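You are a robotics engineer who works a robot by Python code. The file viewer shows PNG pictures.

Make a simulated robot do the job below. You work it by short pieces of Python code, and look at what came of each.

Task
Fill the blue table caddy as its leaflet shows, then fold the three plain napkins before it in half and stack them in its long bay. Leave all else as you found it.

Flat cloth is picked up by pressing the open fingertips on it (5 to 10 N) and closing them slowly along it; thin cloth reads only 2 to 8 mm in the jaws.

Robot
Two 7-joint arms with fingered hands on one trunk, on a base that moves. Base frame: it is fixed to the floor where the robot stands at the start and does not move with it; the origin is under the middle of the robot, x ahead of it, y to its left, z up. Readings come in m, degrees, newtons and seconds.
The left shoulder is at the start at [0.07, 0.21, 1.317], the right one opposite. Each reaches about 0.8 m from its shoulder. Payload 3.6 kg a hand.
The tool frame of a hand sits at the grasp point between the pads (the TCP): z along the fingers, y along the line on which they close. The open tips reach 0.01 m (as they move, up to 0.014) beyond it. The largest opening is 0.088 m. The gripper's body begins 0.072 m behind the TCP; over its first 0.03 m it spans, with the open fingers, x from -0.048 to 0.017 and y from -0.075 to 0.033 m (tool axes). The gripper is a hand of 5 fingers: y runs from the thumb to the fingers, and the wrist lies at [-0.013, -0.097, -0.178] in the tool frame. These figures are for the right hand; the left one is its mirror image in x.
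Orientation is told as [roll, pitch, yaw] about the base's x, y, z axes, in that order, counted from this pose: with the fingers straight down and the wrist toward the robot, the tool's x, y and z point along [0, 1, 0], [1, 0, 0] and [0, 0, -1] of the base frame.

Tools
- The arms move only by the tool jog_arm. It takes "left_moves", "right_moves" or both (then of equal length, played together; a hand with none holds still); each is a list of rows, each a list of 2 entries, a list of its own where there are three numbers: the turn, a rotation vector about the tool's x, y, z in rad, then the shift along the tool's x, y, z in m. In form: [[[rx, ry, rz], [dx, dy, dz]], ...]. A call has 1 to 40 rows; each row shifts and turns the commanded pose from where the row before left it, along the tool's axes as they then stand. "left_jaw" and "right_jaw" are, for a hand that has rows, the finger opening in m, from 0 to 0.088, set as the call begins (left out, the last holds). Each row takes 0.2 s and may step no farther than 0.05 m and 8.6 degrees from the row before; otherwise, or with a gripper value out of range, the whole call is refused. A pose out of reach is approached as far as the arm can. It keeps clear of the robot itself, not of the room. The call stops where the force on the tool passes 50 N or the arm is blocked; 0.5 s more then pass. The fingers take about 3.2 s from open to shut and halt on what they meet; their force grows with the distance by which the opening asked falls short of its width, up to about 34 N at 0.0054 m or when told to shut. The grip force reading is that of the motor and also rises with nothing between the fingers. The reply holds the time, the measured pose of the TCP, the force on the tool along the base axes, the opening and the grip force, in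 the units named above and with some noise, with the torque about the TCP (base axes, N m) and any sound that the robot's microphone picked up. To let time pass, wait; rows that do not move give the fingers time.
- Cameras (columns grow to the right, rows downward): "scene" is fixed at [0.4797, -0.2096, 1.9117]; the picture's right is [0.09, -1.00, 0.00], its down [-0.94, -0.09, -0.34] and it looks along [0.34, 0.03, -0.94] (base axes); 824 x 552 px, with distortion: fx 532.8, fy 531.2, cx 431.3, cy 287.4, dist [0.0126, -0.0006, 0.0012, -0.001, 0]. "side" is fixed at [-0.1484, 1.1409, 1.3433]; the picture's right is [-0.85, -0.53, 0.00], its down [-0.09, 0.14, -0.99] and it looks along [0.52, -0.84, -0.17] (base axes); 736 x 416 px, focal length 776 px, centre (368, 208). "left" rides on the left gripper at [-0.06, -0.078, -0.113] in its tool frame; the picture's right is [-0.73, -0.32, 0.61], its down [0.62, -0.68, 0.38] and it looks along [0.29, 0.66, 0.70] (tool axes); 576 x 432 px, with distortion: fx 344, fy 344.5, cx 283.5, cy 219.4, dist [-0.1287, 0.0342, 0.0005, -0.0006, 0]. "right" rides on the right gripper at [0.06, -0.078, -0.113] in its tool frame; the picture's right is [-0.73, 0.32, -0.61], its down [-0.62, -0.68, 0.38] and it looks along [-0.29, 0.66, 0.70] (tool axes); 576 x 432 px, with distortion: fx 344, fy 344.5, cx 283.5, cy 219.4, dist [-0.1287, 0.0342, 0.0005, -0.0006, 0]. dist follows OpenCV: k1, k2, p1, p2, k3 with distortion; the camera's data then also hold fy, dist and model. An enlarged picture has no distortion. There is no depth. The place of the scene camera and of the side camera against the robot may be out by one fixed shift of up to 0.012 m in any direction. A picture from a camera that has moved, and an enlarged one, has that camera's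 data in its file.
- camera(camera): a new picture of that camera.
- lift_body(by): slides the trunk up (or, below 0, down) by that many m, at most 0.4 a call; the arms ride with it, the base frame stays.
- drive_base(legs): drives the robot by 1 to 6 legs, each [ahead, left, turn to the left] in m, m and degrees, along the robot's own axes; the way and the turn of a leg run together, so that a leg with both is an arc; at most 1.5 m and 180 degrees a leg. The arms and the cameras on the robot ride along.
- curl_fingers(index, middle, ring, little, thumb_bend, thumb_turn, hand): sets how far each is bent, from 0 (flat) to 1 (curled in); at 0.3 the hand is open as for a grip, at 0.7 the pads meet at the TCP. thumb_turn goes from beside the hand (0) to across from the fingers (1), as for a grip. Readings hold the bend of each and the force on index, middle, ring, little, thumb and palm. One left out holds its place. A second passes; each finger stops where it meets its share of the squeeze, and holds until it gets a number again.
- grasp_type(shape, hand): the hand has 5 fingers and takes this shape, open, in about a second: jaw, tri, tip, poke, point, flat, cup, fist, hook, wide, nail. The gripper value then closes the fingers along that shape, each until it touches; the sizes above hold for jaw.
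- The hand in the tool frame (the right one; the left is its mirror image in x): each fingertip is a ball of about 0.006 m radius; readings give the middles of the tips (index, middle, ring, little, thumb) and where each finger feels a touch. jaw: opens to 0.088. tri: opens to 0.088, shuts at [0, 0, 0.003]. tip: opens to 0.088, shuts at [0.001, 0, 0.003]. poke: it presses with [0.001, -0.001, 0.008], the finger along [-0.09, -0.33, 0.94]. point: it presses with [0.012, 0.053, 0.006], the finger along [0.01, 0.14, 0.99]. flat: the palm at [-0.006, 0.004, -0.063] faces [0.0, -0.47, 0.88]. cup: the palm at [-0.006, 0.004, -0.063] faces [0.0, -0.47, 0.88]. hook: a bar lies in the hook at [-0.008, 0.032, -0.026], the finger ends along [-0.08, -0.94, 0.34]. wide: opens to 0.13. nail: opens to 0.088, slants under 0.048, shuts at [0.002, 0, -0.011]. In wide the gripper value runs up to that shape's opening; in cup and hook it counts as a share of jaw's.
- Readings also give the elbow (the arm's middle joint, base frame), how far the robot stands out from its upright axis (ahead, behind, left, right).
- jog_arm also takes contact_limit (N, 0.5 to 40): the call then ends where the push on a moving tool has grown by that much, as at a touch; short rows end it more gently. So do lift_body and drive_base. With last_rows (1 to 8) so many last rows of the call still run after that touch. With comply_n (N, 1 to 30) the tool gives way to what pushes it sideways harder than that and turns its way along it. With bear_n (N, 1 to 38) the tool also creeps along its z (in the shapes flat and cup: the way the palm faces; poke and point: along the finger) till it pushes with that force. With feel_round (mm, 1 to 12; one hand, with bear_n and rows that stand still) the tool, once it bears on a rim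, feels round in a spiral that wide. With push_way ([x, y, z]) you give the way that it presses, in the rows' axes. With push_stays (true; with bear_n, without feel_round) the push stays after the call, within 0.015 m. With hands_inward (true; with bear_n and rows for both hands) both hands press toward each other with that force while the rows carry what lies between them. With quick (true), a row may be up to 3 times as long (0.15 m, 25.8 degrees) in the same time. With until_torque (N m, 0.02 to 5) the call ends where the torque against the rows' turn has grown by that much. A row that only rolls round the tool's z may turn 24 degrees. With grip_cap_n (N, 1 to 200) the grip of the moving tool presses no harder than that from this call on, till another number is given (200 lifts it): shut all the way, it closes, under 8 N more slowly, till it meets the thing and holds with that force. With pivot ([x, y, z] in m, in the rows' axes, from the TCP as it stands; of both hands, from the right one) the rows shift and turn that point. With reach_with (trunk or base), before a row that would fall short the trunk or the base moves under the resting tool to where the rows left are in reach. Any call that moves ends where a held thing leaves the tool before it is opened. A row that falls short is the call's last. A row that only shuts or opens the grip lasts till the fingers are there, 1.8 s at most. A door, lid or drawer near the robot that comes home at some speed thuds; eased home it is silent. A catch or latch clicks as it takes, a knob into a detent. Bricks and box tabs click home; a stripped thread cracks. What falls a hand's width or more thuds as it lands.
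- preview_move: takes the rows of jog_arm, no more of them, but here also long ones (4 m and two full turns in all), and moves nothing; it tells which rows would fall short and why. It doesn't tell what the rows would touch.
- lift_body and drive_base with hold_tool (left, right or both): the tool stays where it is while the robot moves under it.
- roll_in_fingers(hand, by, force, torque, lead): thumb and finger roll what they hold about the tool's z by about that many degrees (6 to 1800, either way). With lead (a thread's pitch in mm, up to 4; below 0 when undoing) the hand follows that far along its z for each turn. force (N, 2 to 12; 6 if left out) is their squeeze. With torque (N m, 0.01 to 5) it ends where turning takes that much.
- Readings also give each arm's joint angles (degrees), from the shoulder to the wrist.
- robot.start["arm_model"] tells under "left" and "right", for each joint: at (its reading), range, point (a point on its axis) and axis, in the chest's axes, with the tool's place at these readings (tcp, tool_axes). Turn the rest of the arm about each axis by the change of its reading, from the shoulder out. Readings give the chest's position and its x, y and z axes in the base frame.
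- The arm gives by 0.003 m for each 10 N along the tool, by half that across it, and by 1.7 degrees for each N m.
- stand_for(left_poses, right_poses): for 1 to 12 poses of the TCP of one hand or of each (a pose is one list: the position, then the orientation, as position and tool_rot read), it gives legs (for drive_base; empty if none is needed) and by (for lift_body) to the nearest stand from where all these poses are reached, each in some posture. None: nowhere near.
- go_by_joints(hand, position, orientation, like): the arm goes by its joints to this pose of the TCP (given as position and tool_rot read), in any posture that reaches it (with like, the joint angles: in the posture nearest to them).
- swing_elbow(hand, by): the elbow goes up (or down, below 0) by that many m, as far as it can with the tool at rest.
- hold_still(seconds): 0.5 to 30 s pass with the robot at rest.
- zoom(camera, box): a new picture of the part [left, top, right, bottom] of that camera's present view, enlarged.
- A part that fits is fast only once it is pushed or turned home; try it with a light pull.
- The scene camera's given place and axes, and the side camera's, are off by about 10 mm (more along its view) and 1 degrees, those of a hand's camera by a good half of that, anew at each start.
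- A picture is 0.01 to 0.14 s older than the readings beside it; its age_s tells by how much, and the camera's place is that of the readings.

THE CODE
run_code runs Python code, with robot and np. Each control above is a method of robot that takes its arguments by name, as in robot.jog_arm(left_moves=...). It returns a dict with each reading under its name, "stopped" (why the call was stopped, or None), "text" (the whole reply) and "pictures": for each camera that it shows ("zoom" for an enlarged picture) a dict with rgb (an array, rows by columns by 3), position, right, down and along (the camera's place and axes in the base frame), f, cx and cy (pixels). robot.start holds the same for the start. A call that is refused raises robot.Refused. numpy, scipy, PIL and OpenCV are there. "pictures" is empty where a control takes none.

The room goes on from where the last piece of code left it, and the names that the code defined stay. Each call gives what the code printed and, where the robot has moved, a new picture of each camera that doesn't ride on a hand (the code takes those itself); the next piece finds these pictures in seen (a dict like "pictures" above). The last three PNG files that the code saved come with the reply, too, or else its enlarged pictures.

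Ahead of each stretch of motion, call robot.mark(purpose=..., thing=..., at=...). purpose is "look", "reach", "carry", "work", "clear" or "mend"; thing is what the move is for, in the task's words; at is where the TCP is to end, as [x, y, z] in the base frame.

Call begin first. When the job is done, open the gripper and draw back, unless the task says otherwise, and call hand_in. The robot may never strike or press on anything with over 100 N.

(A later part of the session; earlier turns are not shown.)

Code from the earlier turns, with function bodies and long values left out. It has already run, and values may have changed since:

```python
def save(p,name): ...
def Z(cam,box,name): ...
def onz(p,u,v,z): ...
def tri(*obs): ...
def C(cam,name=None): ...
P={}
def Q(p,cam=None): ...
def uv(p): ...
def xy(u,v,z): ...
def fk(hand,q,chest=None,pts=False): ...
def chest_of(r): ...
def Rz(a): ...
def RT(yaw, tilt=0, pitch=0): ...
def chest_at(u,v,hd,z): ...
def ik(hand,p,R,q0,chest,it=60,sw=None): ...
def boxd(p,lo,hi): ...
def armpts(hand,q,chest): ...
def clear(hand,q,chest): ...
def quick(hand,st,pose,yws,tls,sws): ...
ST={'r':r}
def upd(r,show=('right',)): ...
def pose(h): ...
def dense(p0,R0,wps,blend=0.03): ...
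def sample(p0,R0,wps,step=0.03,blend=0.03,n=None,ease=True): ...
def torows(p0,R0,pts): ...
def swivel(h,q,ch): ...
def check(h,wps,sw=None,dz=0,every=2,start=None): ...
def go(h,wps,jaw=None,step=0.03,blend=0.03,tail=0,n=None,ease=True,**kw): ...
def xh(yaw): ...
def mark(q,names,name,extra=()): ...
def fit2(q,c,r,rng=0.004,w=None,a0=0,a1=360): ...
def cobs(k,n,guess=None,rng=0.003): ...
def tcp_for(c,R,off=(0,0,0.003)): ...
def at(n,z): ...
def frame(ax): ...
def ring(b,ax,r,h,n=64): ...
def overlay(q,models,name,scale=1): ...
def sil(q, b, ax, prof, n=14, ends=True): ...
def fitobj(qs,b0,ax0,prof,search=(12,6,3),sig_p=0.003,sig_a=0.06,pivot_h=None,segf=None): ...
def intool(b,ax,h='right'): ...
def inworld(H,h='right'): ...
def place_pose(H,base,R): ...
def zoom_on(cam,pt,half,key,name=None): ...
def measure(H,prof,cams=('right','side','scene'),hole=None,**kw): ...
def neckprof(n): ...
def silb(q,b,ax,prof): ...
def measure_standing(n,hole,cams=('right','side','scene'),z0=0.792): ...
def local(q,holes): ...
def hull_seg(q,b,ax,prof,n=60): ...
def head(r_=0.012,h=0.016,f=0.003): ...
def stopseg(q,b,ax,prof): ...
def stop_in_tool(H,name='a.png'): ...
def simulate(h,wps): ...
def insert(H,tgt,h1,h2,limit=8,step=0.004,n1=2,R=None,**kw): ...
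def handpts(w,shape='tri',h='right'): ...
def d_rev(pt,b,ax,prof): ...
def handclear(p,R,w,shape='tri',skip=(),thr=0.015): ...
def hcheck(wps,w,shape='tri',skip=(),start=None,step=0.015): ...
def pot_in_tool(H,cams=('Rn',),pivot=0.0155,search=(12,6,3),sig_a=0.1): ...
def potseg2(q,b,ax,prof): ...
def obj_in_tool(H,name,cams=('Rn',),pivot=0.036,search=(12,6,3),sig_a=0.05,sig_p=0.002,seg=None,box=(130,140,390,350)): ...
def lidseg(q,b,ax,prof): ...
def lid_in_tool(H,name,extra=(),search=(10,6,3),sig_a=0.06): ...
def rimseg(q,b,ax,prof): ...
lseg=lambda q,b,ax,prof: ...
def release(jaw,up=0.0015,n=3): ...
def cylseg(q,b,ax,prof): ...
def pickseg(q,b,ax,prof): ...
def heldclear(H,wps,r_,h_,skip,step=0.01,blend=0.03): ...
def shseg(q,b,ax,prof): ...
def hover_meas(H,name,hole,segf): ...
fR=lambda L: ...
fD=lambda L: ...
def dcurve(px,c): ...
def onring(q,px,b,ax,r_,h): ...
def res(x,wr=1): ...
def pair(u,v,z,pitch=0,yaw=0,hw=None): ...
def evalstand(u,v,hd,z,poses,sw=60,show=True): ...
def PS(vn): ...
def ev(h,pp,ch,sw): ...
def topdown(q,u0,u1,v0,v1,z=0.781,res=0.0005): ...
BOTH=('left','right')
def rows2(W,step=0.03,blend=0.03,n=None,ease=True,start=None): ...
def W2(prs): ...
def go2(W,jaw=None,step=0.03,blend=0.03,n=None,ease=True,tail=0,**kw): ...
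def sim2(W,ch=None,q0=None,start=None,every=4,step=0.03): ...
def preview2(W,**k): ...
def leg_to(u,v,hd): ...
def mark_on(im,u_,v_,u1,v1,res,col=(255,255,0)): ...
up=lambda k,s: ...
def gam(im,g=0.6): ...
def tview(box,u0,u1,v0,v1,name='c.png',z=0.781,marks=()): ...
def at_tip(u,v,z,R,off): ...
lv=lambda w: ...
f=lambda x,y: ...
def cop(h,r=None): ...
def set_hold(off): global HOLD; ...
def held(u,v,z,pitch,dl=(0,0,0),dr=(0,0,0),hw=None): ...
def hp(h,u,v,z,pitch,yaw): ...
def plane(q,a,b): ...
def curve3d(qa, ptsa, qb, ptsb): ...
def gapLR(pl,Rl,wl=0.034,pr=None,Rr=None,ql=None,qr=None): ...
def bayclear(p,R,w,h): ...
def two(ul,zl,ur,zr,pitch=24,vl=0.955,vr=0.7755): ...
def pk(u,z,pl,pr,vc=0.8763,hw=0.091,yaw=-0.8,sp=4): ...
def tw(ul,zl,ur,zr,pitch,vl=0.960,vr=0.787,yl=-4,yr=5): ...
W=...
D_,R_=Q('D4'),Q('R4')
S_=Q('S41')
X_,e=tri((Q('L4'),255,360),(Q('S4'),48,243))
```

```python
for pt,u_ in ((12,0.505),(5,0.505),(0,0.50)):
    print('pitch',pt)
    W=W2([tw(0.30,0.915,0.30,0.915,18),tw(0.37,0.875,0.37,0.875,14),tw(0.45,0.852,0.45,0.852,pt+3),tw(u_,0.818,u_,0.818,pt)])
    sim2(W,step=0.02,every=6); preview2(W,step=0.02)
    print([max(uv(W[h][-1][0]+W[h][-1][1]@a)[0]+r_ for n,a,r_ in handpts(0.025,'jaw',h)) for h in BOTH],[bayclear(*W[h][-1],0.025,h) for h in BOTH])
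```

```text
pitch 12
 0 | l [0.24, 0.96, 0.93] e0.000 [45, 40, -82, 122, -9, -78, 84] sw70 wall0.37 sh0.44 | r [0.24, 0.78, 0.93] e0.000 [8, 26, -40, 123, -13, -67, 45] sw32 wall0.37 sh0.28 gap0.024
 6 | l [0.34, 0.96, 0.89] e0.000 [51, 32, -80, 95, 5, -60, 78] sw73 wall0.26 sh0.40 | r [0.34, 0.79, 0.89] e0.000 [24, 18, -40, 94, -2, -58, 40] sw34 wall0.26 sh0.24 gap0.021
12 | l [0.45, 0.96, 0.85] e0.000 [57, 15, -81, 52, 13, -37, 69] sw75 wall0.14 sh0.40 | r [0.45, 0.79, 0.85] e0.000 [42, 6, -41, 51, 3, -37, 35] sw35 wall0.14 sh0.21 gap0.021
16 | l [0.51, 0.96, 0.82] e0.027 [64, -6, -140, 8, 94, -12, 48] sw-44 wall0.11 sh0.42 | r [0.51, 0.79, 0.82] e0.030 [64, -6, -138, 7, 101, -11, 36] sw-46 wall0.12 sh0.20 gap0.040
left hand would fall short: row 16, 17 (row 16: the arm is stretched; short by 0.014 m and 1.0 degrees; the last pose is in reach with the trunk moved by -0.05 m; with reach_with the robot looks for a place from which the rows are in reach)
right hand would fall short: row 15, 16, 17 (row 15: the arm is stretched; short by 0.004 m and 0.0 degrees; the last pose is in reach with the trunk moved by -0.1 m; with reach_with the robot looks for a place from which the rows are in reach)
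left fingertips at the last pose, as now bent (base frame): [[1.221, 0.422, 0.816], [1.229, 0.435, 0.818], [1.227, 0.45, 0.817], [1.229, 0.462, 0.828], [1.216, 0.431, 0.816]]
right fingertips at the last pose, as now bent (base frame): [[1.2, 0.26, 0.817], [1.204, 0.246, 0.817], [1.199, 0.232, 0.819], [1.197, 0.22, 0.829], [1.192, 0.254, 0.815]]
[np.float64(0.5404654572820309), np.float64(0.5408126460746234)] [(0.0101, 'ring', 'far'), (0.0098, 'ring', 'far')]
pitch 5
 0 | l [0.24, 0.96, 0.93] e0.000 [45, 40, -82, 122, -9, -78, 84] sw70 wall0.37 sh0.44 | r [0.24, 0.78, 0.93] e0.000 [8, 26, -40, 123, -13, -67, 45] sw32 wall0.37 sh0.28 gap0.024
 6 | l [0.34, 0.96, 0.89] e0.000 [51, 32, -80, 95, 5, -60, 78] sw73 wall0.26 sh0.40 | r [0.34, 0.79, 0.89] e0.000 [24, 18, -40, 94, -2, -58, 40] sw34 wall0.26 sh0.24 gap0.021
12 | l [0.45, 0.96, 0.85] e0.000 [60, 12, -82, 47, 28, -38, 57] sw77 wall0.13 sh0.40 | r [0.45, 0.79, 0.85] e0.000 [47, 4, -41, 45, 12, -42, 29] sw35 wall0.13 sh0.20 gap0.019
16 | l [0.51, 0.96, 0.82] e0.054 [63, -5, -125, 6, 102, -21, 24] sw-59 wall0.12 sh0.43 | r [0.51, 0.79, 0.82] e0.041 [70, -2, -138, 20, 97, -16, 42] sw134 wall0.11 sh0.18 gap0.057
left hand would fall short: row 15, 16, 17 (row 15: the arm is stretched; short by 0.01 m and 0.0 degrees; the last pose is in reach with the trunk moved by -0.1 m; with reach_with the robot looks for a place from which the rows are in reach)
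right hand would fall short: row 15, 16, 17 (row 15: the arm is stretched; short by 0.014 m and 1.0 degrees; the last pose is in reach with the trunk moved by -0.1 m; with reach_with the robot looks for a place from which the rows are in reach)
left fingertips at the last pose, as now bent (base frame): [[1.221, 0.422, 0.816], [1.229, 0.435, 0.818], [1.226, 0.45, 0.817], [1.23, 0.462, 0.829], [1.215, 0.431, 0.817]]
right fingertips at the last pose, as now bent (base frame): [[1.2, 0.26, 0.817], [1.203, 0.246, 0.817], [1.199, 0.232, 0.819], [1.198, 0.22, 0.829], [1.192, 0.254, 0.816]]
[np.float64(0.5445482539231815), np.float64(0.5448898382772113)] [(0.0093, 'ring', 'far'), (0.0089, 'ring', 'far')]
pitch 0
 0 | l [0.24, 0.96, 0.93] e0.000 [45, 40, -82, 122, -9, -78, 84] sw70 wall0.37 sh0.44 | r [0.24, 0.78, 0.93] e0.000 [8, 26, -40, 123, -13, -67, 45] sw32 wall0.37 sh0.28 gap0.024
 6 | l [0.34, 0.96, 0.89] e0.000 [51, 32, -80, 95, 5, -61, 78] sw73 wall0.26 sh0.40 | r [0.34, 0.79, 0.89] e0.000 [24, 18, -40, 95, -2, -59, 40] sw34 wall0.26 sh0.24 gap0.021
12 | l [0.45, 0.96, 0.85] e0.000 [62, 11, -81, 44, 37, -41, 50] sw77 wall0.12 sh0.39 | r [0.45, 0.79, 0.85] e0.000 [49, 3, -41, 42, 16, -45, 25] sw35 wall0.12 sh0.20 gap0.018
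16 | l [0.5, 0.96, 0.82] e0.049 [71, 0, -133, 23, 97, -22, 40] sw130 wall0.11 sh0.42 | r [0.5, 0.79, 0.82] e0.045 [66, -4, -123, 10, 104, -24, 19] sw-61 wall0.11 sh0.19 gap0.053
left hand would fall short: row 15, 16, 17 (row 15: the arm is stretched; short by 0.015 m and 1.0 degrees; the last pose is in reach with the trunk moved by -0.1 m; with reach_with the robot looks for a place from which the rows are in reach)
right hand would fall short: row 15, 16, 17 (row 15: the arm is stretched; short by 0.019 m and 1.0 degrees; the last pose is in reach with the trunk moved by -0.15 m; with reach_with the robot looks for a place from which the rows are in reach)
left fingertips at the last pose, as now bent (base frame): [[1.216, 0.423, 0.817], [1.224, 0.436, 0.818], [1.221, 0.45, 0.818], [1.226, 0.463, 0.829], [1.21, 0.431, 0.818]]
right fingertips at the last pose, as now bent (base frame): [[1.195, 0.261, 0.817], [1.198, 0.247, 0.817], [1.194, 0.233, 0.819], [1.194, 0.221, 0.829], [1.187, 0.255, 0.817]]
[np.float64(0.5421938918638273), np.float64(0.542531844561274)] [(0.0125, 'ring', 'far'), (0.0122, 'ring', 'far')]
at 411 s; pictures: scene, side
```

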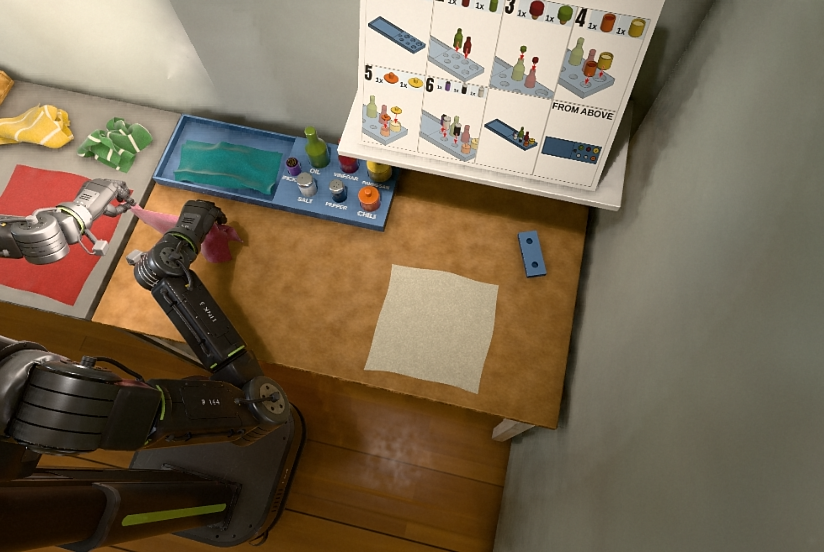

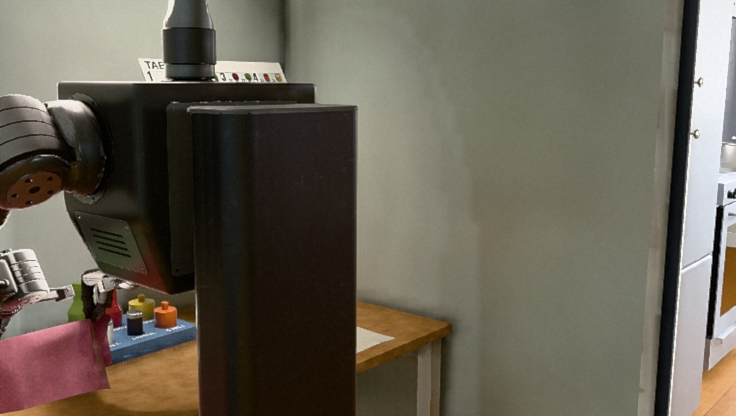

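```python
W1=W2([tw(0.29,0.905,0.29,0.905,20),tw(0.345,0.894,0.345,0.894,18),tw(0.40,0.882,0.40,0.882,16)])
q1=sim2(W1,step=0.02,every=20)
ch=chest_of(ST['r']); ch2=(ch[0]-np.array([0,0,0.09]),)+tuple(ch[1:])
Wb=W2([tw(0.45,0.858,0.45,0.858,11),tw(0.48,0.834,0.48,0.834,7),tw(0.496,0.817,0.496,0.817,5)])
q2={}
for h in BOTH:
    q=q1[h]
    for dz in (0.03,0.06,0.09): q,e=ik(h,*W1[h][-1],q,(ch[0]-np.array([0,0,dz]),)+tuple(ch[1:]))
    q2[h]=q
sim2(Wb,ch=ch2,q0=q2,start={h:W1[h][-1] for h in BOTH},step=0.02,every=2)
print(ST['r']['trunk travel left (down, up)'])
```

```text
0 | l [0.24, 0.96, 0.93] e0.000 [44, 40, -82, 122, -9, -78, 84] sw70 wall0.37 sh0.44 | r [0.24, 0.78, 0.93] e0.000 [8, 26, -40, 123, -14, -66, 46] sw32 wall0.37 sh0.28 gap0.024
10 | l [0.4, 0.96, 0.88] e0.000 [55, 26, -80, 79, 8, -51, 75] sw75 wall0.20 sh0.40 | r [0.4, 0.79, 0.88] e0.000 [33, 14, -41, 78, 1, -50, 38] sw35 wall0.20 sh0.22 gap0.021
 0 | l [0.41, 0.96, 0.88] e0.000 [63, 30, -78, 89, 19, -60, 68] sw75 wall0.20 sh0.40 | r [0.41, 0.79, 0.88] e0.000 [38, 16, -39, 88, 7, -64, 35] sw36 wall0.20 sh0.22 gap0.021
 2 | l [0.44, 0.96, 0.87] e0.000 [64, 25, -78, 76, 25, -55, 63] sw75 wall0.16 sh0.40 | r [0.44, 0.79, 0.87] e0.000 [44, 12, -39, 75, 11, -60, 32] sw36 wall0.16 sh0.21 gap0.020
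 4 | l [0.47, 0.96, 0.84] e0.000 [66, 17, -79, 59, 33, -48, 54] sw76 wall0.12 sh0.40 | r [0.47, 0.79, 0.84] e0.000 [50, 7, -39, 57, 15, -54, 27] sw35 wall0.12 sh0.20 gap0.019
 6 | l [0.49, 0.96, 0.82] e0.000 [68, 8, -78, 37, 43, -41, 41] sw75 wall0.09 sh0.41 | r [0.49, 0.79, 0.82] e0.000 [59, 0, -39, 33, 19, -45, 20] sw35 wall0.09 sh0.20 gap0.018
 7 | l [0.5, 0.96, 0.82] e0.000 [68, 5, -78, 31, 45, -39, 37] sw74 wall0.08 sh0.41 | r [0.5, 0.79, 0.82] e0.000 [61, -2, -39, 25, 21, -42, 18] sw34 wall0.08 sh0.20 gap0.018
[-0.8, 0.14]
at 411 s; pictures: none, as the robot has not moved
```

```python
robot.mark(purpose='carry',thing='pink napkin',at=xy(0.496,0.787,0.817).tolist())
r=go2(W1,step=0.016,blend=0.04)
P['L4']=C('left','a.png'); P['R4']=C('right','b.png'); P['D4']=Z('side',[0,315,180,416],'c.png')
```

```text
left uvz [0.3995 0.9599 0.8825] rot [-0.1, -16.1, -11.7] F [-0.2, -0.4, -0.8] w 0.0008 g 15.4 q [54.3, 27.0, -80.0, 80.7, 7.5, -51.9, 74.9] elbow [0.073 1.2   1.101]
right uvz [0.4005 0.7868 0.8825] rot [-0.2, -16.2, -2.5] F [-0.2, 1.4, 0.4] w 0.0005 g 15.1 q [32.0, 14.0, -40.2, 79.2, 0.0, -50.9, 38.2] elbow [0.005 0.61  1.02 ]
["left joints allow a turn about the tool's z of: [60.0, -40.0]", "right joints allow a turn about the tool's z of: [70.0, -100.0]"]
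   left err mm [-0.5 -0.1  0.5] deg 0.1 sw 74
   right err mm [ 0.5 -0.2  0.5] deg 0.3 sw 35
   chest [-0.2345  0.8811  1.2643]
at 414 s; pictures: scene, side, a.png, b.png, c.png
```

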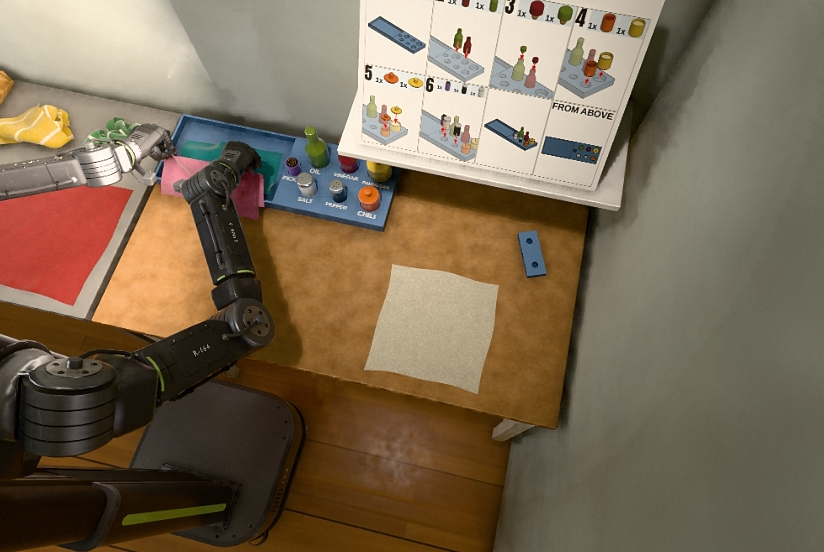

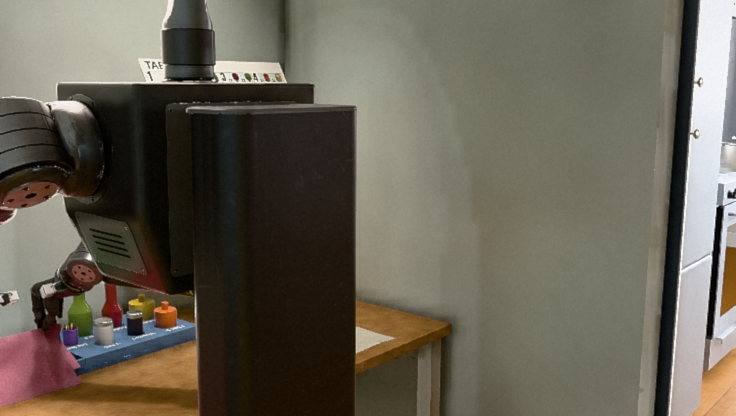

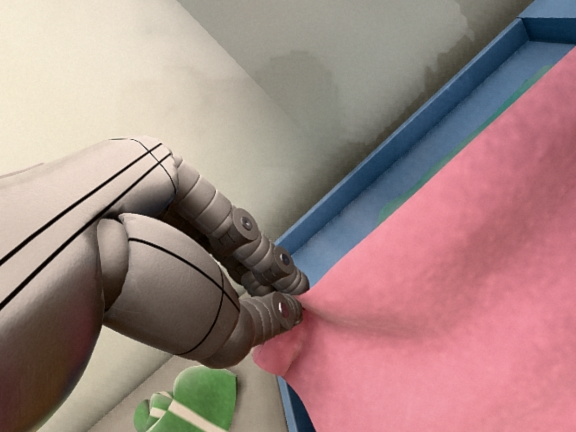

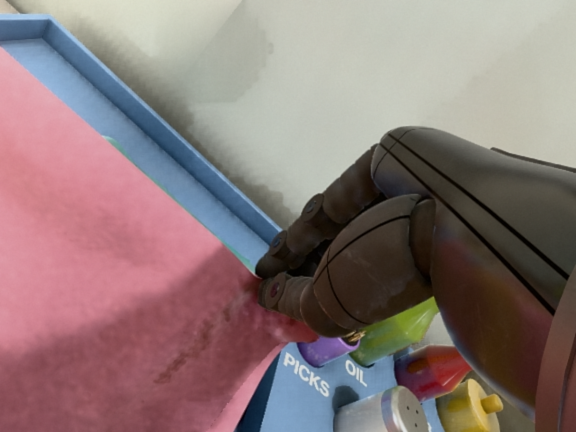

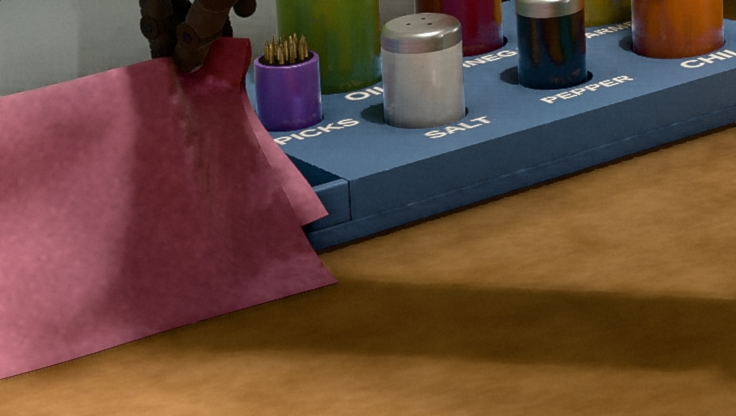

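```python
P['S41']=Z('scene',[222,165,306,221],'a.png'); P['D41']=Z('side',[20,315,140,390],'b.png'); P['S42']=Z('scene',[140,140,224,196],'c.png')
```

```text
at 414 s; pictures: a.png, b.png, c.png
```

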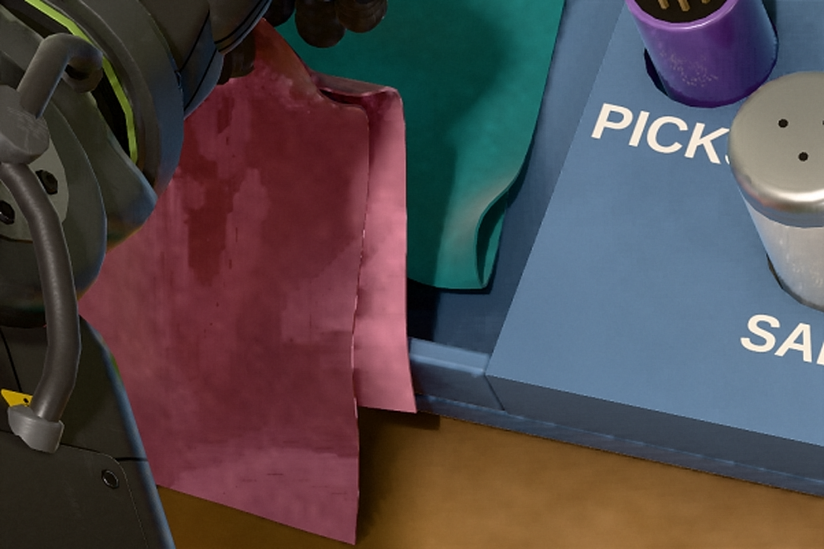

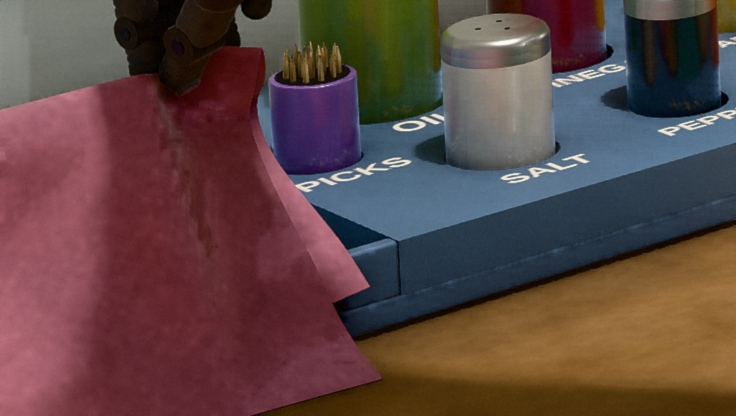

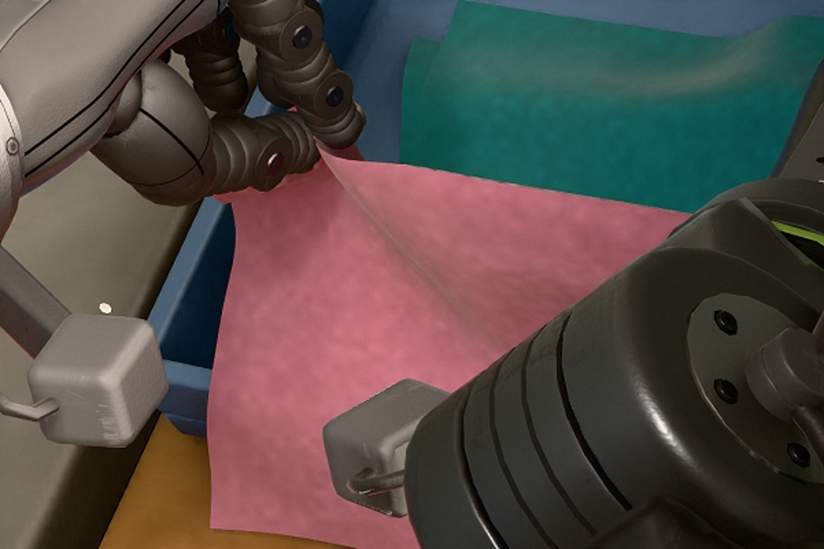

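```python
S_,D_=Q('S41'),Q('D41')
pts={}
for n,a,b in [('upper',(355,545),(382,379)),('lower',(416,412),(370,287)),('top',(310,73),(262,47))]:
    X_,e=tri((S_,*a),(D_,*b)); pts[n]=X_; print(n,uv(X_),np.round(e,4))
print('upper edge'); curve3d(S_,[(325,100),(365,115),(368,170),(360,260),(353,350),(358,440)],D_,[(262,47),(256,75),(251,110),(257,150),(285,205),(332,300),(355,345),(382,379)])
print('lower edge'); curve3d(S_,[(360,84),(398,92),(405,130),(407,240),(409,340)],D_,[(262,47),(266,70),(259,105),(264,135),(290,180),(330,228),(370,287)])
print(np.linalg.norm(pts['top']-pts['upper']),np.linalg.norm(pts['top']-pts['lower']))
print('upper L',uv(onz(Q('S42'),211,528,0.783)))
```

```text
upper [0.3193 0.7588 0.7804] [0.0001 0.0001]
lower [0.3472 0.746  0.8023] [0.0002 0.0002]
top [0.3873 0.7597 0.8832] [0.0017 0.0017]
upper edge
(325, 100) [0.3878 0.7604 0.8734] 0.0 [257.  72.]
(365, 115) [0.3953 0.759  0.8556] 0.0 [252. 116.]
(368, 170) [0.3882 0.7601 0.8418] 0.0001 [262. 160.]
(360, 260) [0.3716 0.7607 0.8279] 0.0001 [287. 210.]
(353, 350) [0.355  0.7614 0.8131] 0.0 [314. 263.]
(358, 440) [0.3399 0.7603 0.7958] 0.0 [343. 322.]
lower edge
(360, 84) [0.3937 0.754  0.8732] 0.0 [265.  65.]
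(398, 92) [0.4018 0.7524 0.8578] 0.0 [260. 101.]
(405, 130) [0.3984 0.7531 0.8462] 0.0 [265. 136.]
(407, 240) [0.3788 0.7511 0.829 ] 0.0001 [302. 195.]
(409, 340) [0.3598 0.7484 0.8149] 0.0001 [341. 245.]
0.123271526761122 0.09134030656872144
upper L [0.3335 1.0071 0.783 ]
at 414 s; pictures: none, as the robot has not moved
```

```python
W=W2([tw(0.415,0.925,0.415,0.925,20),tw(0.45,0.956,0.45,0.956,26),tw(0.515,0.952,0.515,0.952,33)])
sim2(W,step=0.016,every=20)
print([max(uv(W[h][-1][0]+W[h][-1][1]@a)[0]+r_ for n,a,r_ in handpts(0.0,'jaw',h)) for h in BOTH])
robot.mark(purpose='carry',thing='pink napkin',at=xy(0.40,0.787,0.826).tolist())
r=go2(W,step=0.014,blend=0.04,tail=3)
P['L4']=C('left','a.png'); P['R4']=C('right','b.png'); P['S4']=Z('scene',[150,80,320,194],'c.png'); P['D4']=robot.zoom(camera='side',box=[0,280,160,370])['pictures']['zoom']
```

```text
0 | l [0.4, 0.96, 0.89] e0.000 [55, 27, -80, 80, 8, -52, 75] sw74 wall0.20 sh0.39 | r [0.4, 0.79, 0.89] e0.000 [32, 14, -40, 79, 0, -51, 38] sw35 wall0.20 sh0.22 gap0.022
11 | l [0.52, 0.96, 0.95] e0.000 [60, 16, -75, 56, -8, -35, 82] sw71 wall0.11 sh0.38 | r [0.51, 0.79, 0.95] e0.000 [46, 5, -36, 54, -11, -28, 43] sw31 wall0.11 sh0.19 gap0.025
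[np.float64(0.5322995336810873), np.float64(0.5326716587640983)]
left uvz [0.5151 0.96   0.9521] rot [0.4, -32.7, -12.0] F [-0.4, 0.0, -1.5] w 0.0008 g 14.7 q [59.7, 16.7, -74.3, 57.1, -7.9, -35.8, 79.8] elbow [0.1   1.147 1.119]
right uvz [0.5149 0.7875 0.9513] rot [0.2, -32.8, -3.2] F [-0.3, 2.0, 0.0] w 0.0005 g 15.1 q [45.1, 5.1, -35.0, 54.9, -11.8, -29.1, 42.2] elbow [0.062 0.655 1.064]
["left joints allow a turn about the tool's z of: [70.0, -60.0]", "right joints allow a turn about the tool's z of: [60.0, -30.0]"]
   left err mm [ 0.1 -0.   0.1] deg 0.5 sw 70
   right err mm [-0.1  0.5 -0.7] deg 0.5 sw 30
   chest [-0.2338  0.8811  1.264 ]
at 418 s; pictures: scene, side, a.png, b.png, c.png
```

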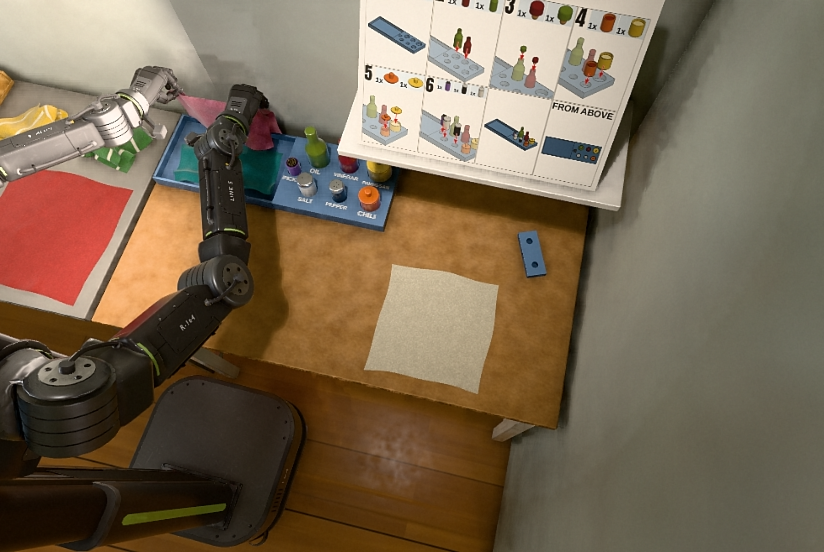

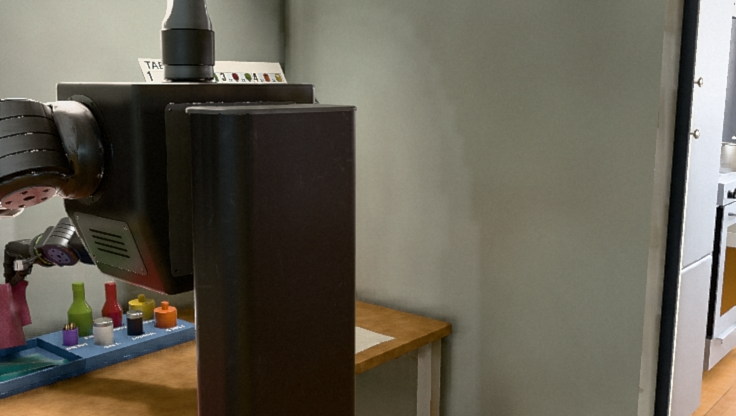

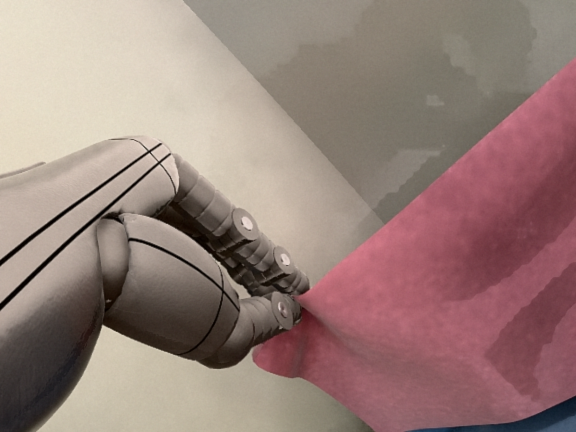

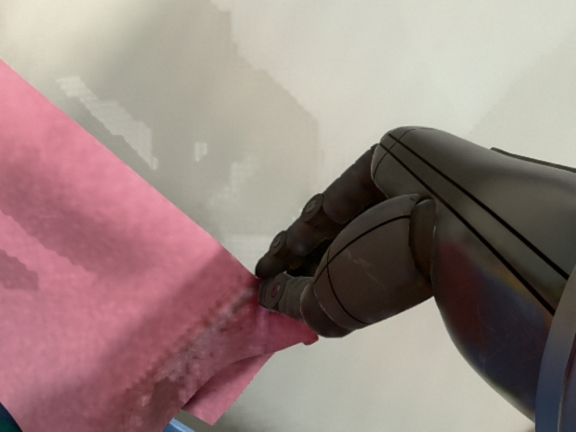

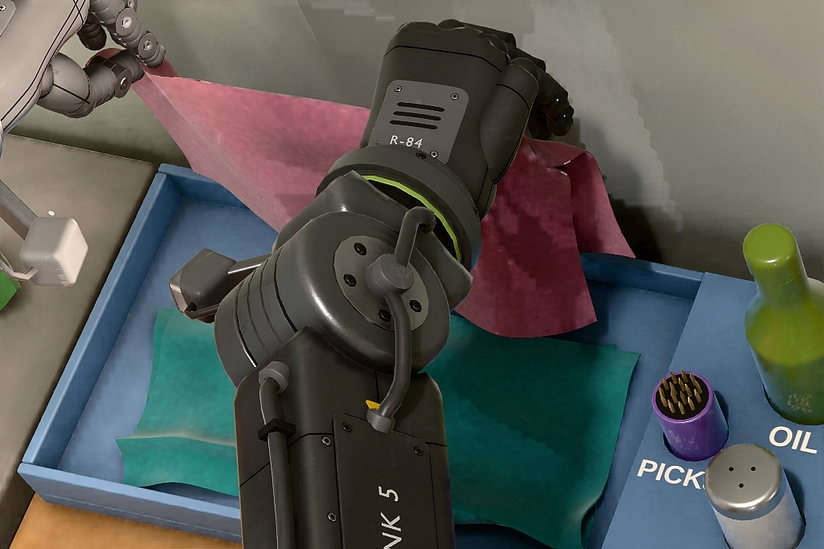

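```python
save(P['D4'],'a.png'); S_,D_,R_=Q('S4'),Q('D4'),Q('R4')
X_,e=tri((S_,637,258),(R_,213,425)); print('far R',uv(X_),e)
print('near L',uv(tri((S_,191,170),(Q('L4'),385,440))[0]))
```

```text
far R [0.5221 0.7469 0.8505] [4.2945795536298115e-05, 4.2945795536550274e-05]
near L [0.5378 0.9999 0.8224]
at 418 s; pictures: a.png
```

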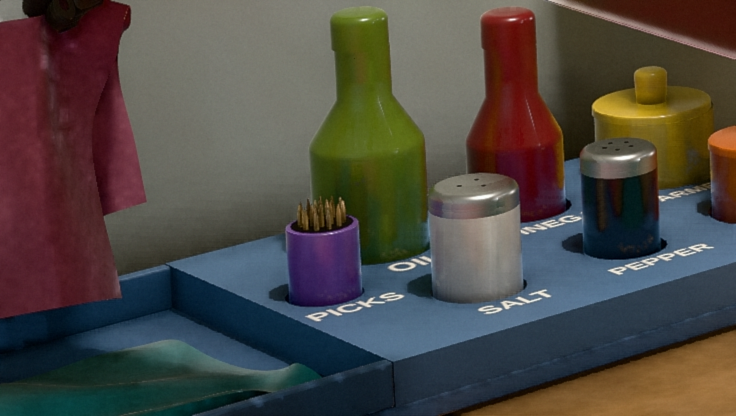

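```python
X_,e=tri((S_,596,321),(D_,121,297)); print('near R',uv(X_),e)
for px in [(560,333),(520,338),(490,332),(460,315),(280,232),(240,203),(210,180)]: print(px,uv(onz(S_,*px,0.821)))
```

```text
near R [0.5025 0.7712 0.8171] [6.399208887695658e-05, 6.399208887641525e-05]
(560, 333) [0.4893 0.7846 0.821 ]
(520, 338) [0.4819 0.8032 0.821 ]
(490, 332) [0.4818 0.819  0.821 ]
(460, 315) [0.4879 0.8371 0.821 ]
(280, 232) [0.5142 0.9434 0.821 ]
(240, 203) [0.5262 0.9697 0.821 ]
(210, 180) [0.536  0.9899 0.821 ]
at 418 s; pictures: none, as the robot has not moved
```

```python
W=W2([tw(0.511,0.935,0.522,0.931,33),tw(0.507,0.924,0.520,0.921,33),tw(0.494,0.919,0.498,0.917,33),tw(0.479,0.915,0.477,0.911,33)])
r=go2(W,step=0.009,blend=0.01)
P['L4']=C('left','a.png'); P['S4']=Z('scene',[150,90,320,204],'b.png'); P['D4']=Z('side',[0,300,120,368],'c.png')
```

```text
left uvz [0.479  0.9602 0.9145] rot [0.0, -33.3, -11.7] F [0.6, -0.9, -1.2] w 0.0008 g 15.0 q [53.3, 19.8, -74.4, 64.1, -16.9, -39.0, 86.8] elbow [0.08  1.163 1.093]
right uvz [0.4765 0.7866 0.9112] rot [0.2, -32.8, -2.7] F [-0.2, 2.2, 0.0] w 0.0005 g 14.8 q [36.4, 7.4, -35.0, 62.7, -17.6, -28.8, 46.4] elbow [0.028 0.643 1.033]
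["left joints allow a turn about the tool's z of: [90.0, -80.0]", "right joints allow a turn about the tool's z of: [50.0, -40.0]"]
   left err mm [-0.   0.2 -0.5] deg 0.3 sw 69
   right err mm [-0.5 -0.4  0.2] deg 0.3 sw 29
   chest [-0.2341  0.8812  1.2646]
at 421 s; pictures: scene, side, a.png, b.png, c.png
```

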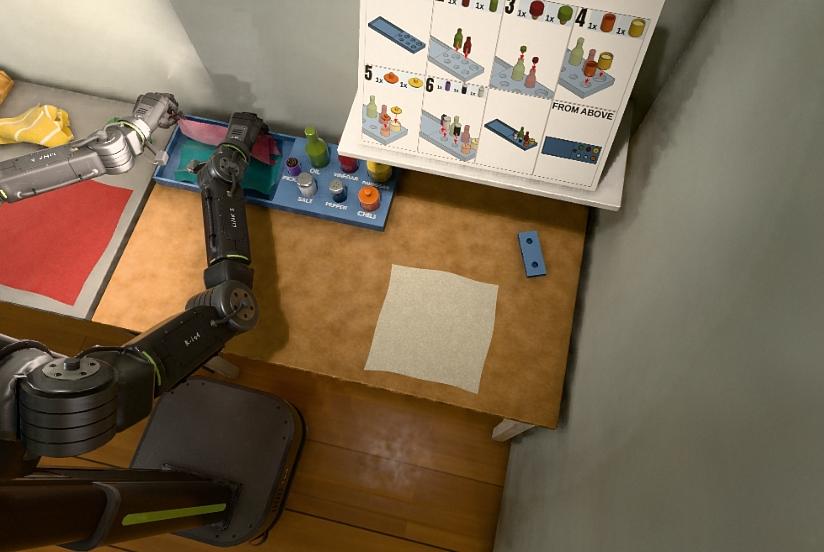

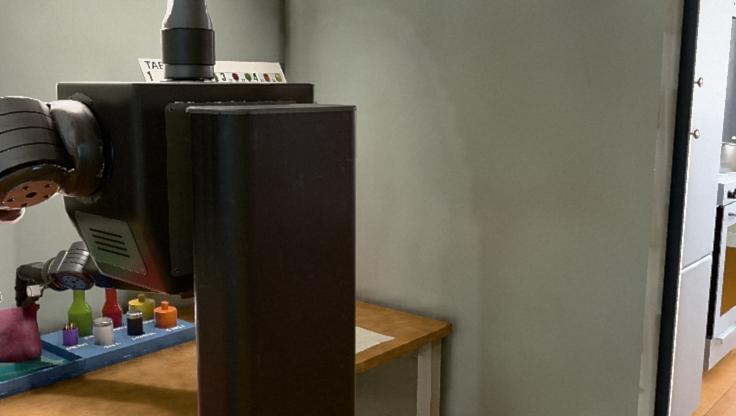

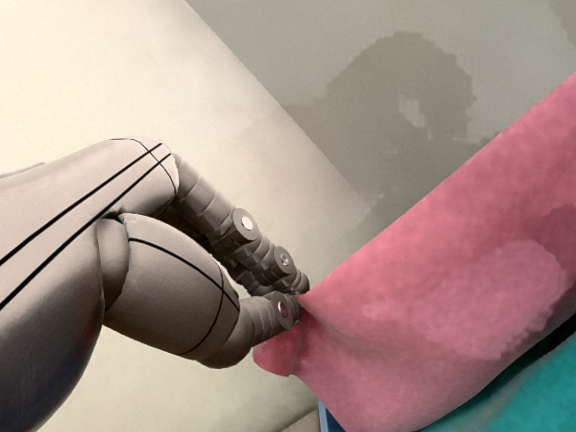

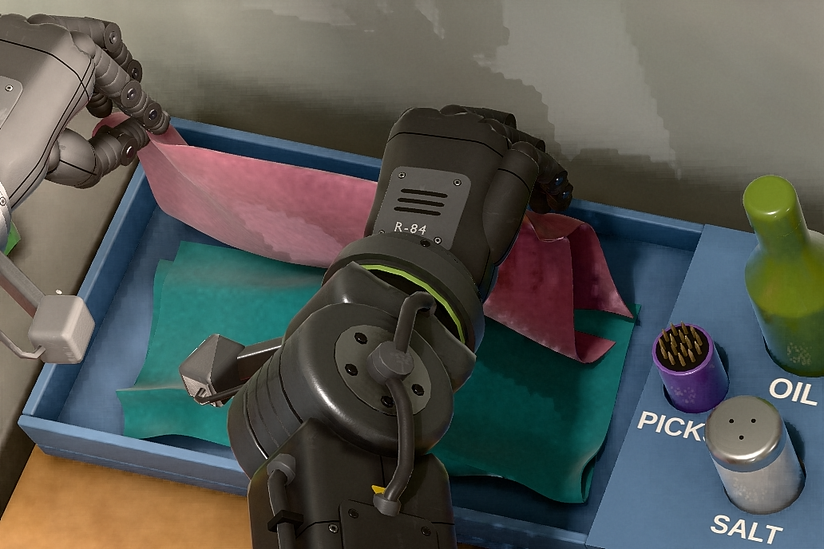

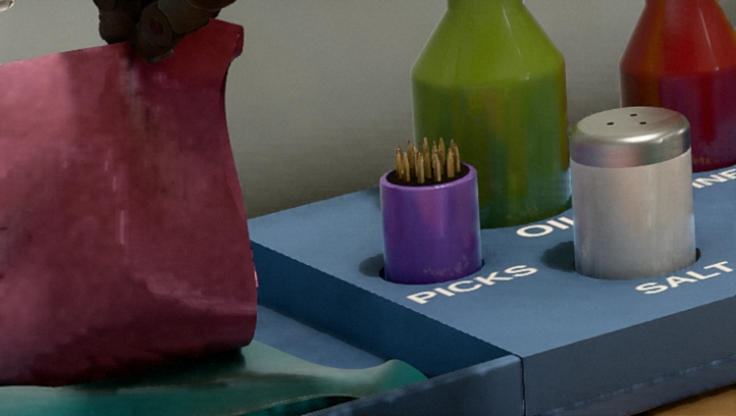

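```python
P['S6']=Z('scene',[250,130,304,166],'a.png'); P['R4']=C('right','b.png'); P['S7']=Z('scene',[165,110,219,146],'c.png')
S_=Q('S4')
print('lower R',uv(onz(S_,615,343,0.80)),'upper R',uv(onz(S_,634,318,0.81)))
```

```text
lower R [0.475  0.7568 0.8   ] upper R [0.4856 0.7475 0.81  ]
at 421 s; pictures: a.png, b.png, c.png
```

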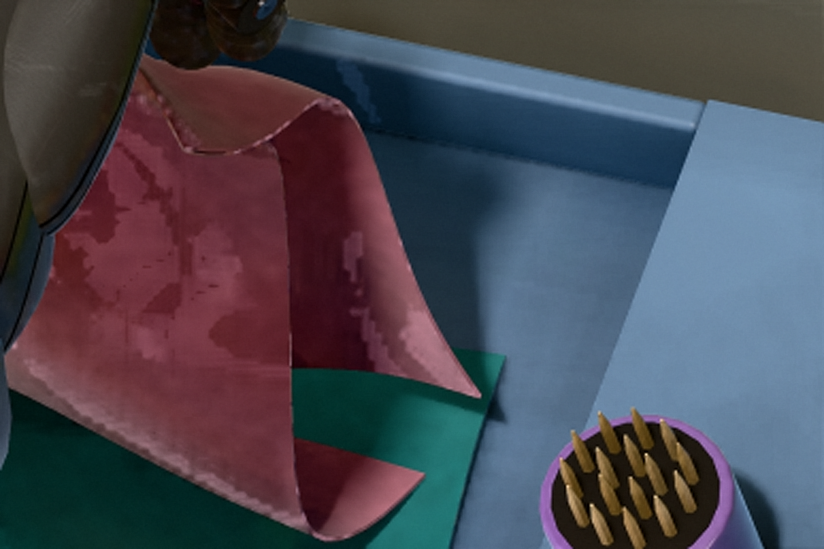

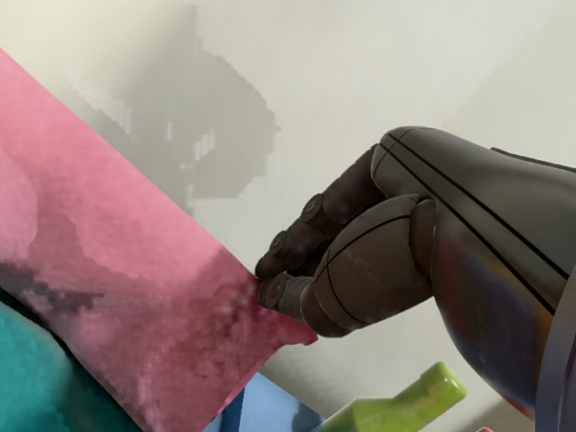

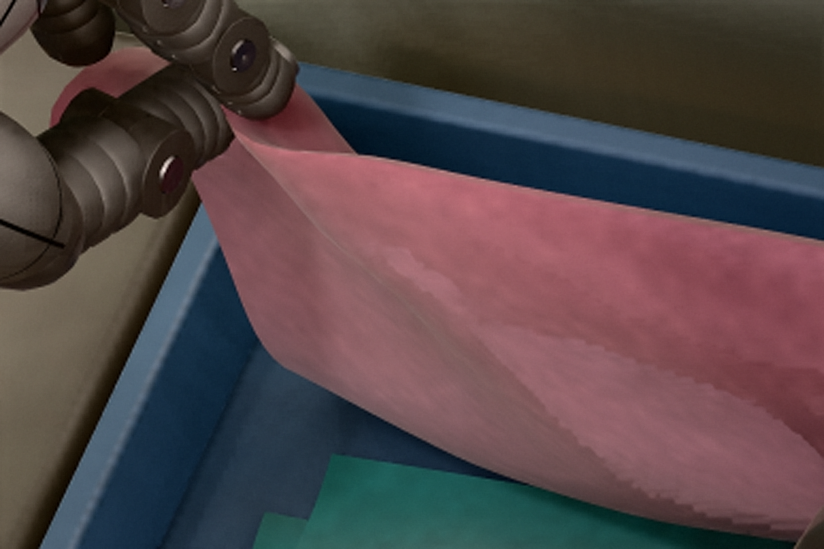

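```python
W=W2([tw(0.487,0.916,0.507,0.913,33,vl=0.959,vr=0.788)])
r=go2(W,step=0.008)
P['S6']=Z('scene',[250,130,304,166],'a.png'); P['S4']=Z('scene',[150,90,320,204],'b.png'); P['D4']=Z('side',[0,300,120,368],'c.png')
```

```text
left uvz [0.487  0.959  0.9161] rot [0.0, -33.3, -11.8] F [0.2, -1.2, -1.2] w 0.0008 g 15.4 q [54.1, 18.5, -74.2, 61.4, -16.6, -37.6, 86.5] elbow [0.084 1.156 1.095]
right uvz [0.5067 0.7881 0.9131] rot [-0.3, -33.3, -2.3] F [-0.3, 2.0, 0.0] w 0.0005 g 14.9 q [42.5, 3.4, -33.8, 50.1, -19.8, -22.9, 47.3] elbow [0.054 0.663 1.055]
["left joints allow a turn about the tool's z of: [80.0, -70.0]", "right joints allow a turn about the tool's z of: [50.0, -30.0]"]
   left err mm [-0.  -0.   0.1] deg 0.3 sw 69
   right err mm [-0.3  0.1  0.1] deg 0.5 sw 27
   chest [-0.2339  0.8811  1.2646]
at 423 s; pictures: scene, side, a.png, b.png, c.png
```

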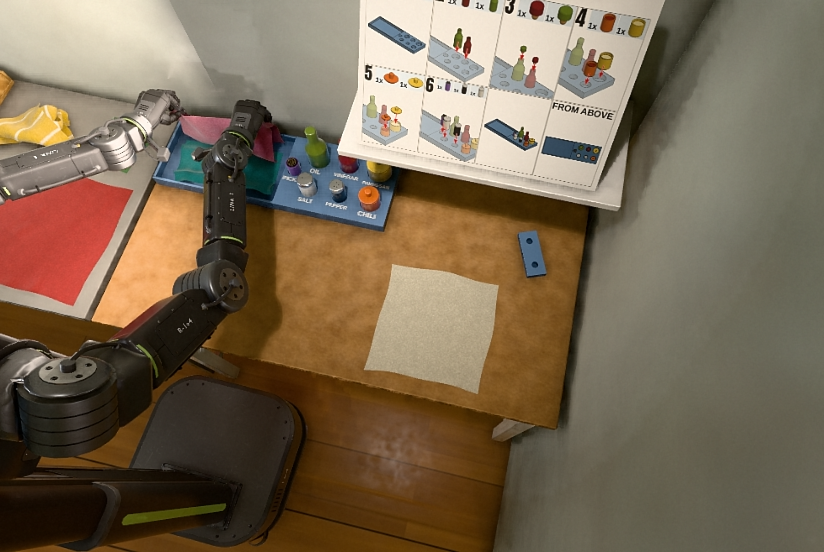

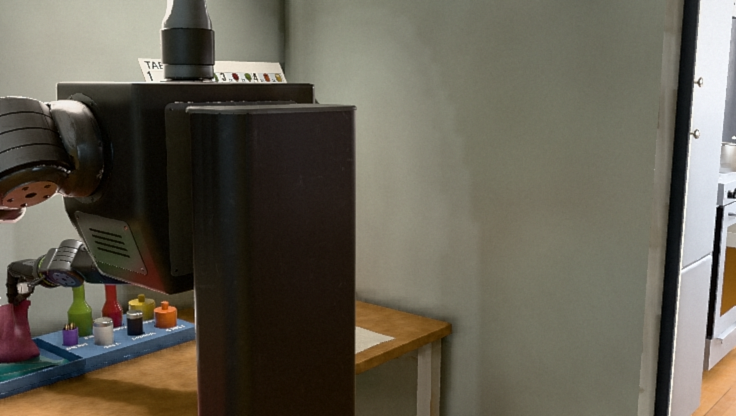

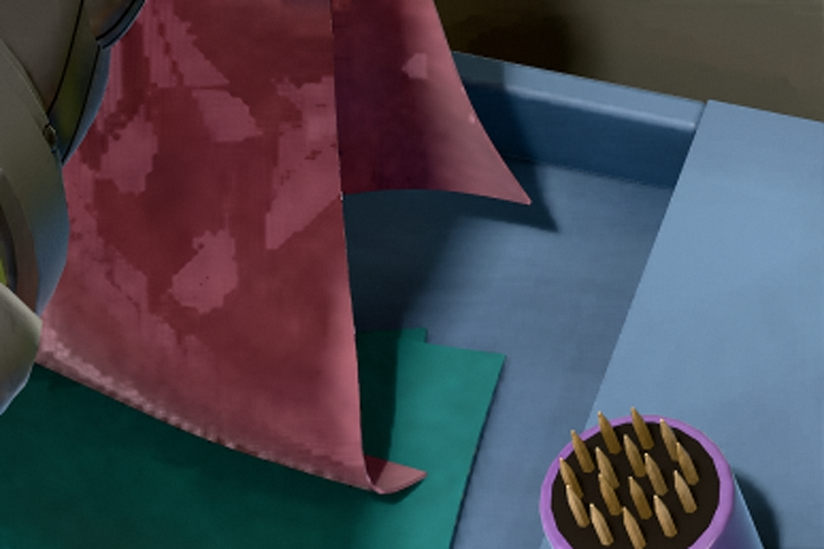

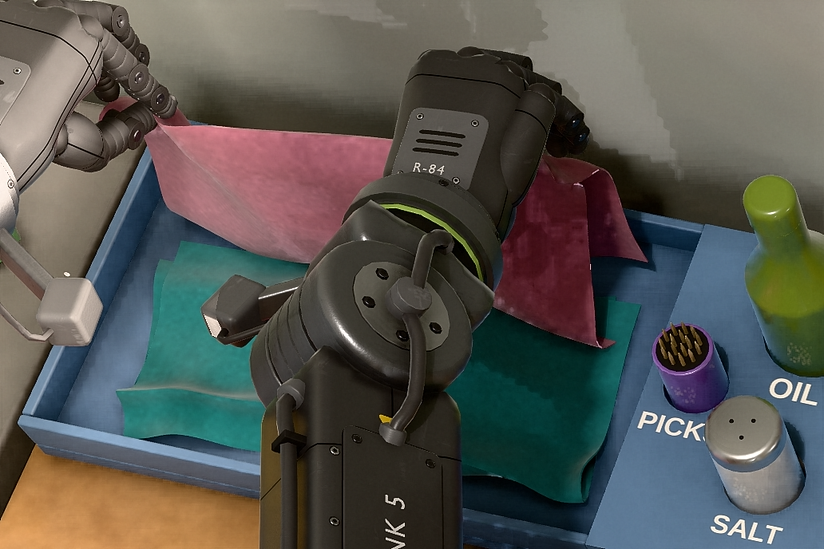

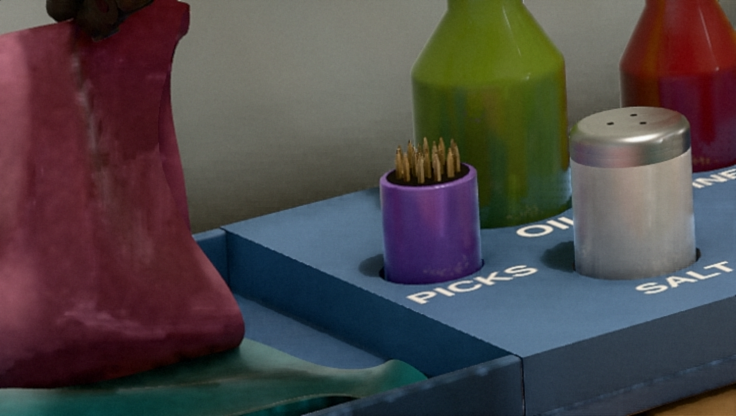

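```python
kv=dict(vl=0.9585,vr=0.7885)
W=W2([tw(0.497,0.940,0.522,0.941,36,**kv),tw(0.503,0.940,0.535,0.940,38,**kv)])
print([max(uv(W[h][-1][0]+W[h][-1][1]@a)[0]+r_ for n,a,r_ in handpts(0.0,'jaw',h)) for h in BOTH]); sim2(W,step=0.01,every=20)
robot.mark(purpose='mend',thing='pink napkin',at=xy(0.40,0.787,0.826).tolist())
r=go2(W,step=0.01,blend=0.015,tail=2)
P['S4']=Z('scene',[150,80,320,194],'b.png'); P['D4']=Z('side',[0,290,120,358],'c.png')
S_=Q('S4')
```

```text
[np.float64(0.5177374168885476), np.float64(0.5501298676544387)]
 0 | l [0.49, 0.96, 0.92] e0.000 [54, 18, -74, 60, -17, -37, 87] sw69 wall0.14 sh0.39 | r [0.51, 0.79, 0.92] e0.000 [43, 3, -34, 49, -20, -22, 47] sw27 wall0.12 sh0.20 gap0.026
 6 | l [0.5, 0.96, 0.94] e0.000 [55, 17, -73, 59, -23, -36, 90] sw68 wall0.13 sh0.39 | r [0.54, 0.79, 0.94] e0.000 [48, -1, -27, 40, -31, -15, 53] sw21 wall0.10 sh0.20 gap0.029
left uvz [0.5033 0.9581 0.9402] rot [-0.3, -37.6, -11.3] F [0.4, -1.1, -1.7] w 0.0008 g 14.8 q [54.6, 17.3, -71.9, 59.6, -22.4, -36.6, 89.3] elbow [0.087 1.15  1.098]
right uvz [0.5355 0.7886 0.94  ] rot [0.1, -37.9, -3.0] F [-0.3, 2.9, 0.1] w 0.0005 g 15.2 q [47.0, -0.8, -27.6, 41.2, -30.5, -16.0, 52.1] elbow [0.07  0.683 1.075]
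["left joints allow a turn about the tool's z of: [90.0, -70.0]", "right joints allow a turn about the tool's z of: [40.0, -40.0]"]
   left err mm [ 0.3 -0.4  0.2] deg 0.5 sw 67
   right err mm [0.5 0.1 0. ] deg 0.3 sw 21
   chest [-0.2338  0.8812  1.2646]
at 426 s; pictures: scene, side, b.png, c.png
```

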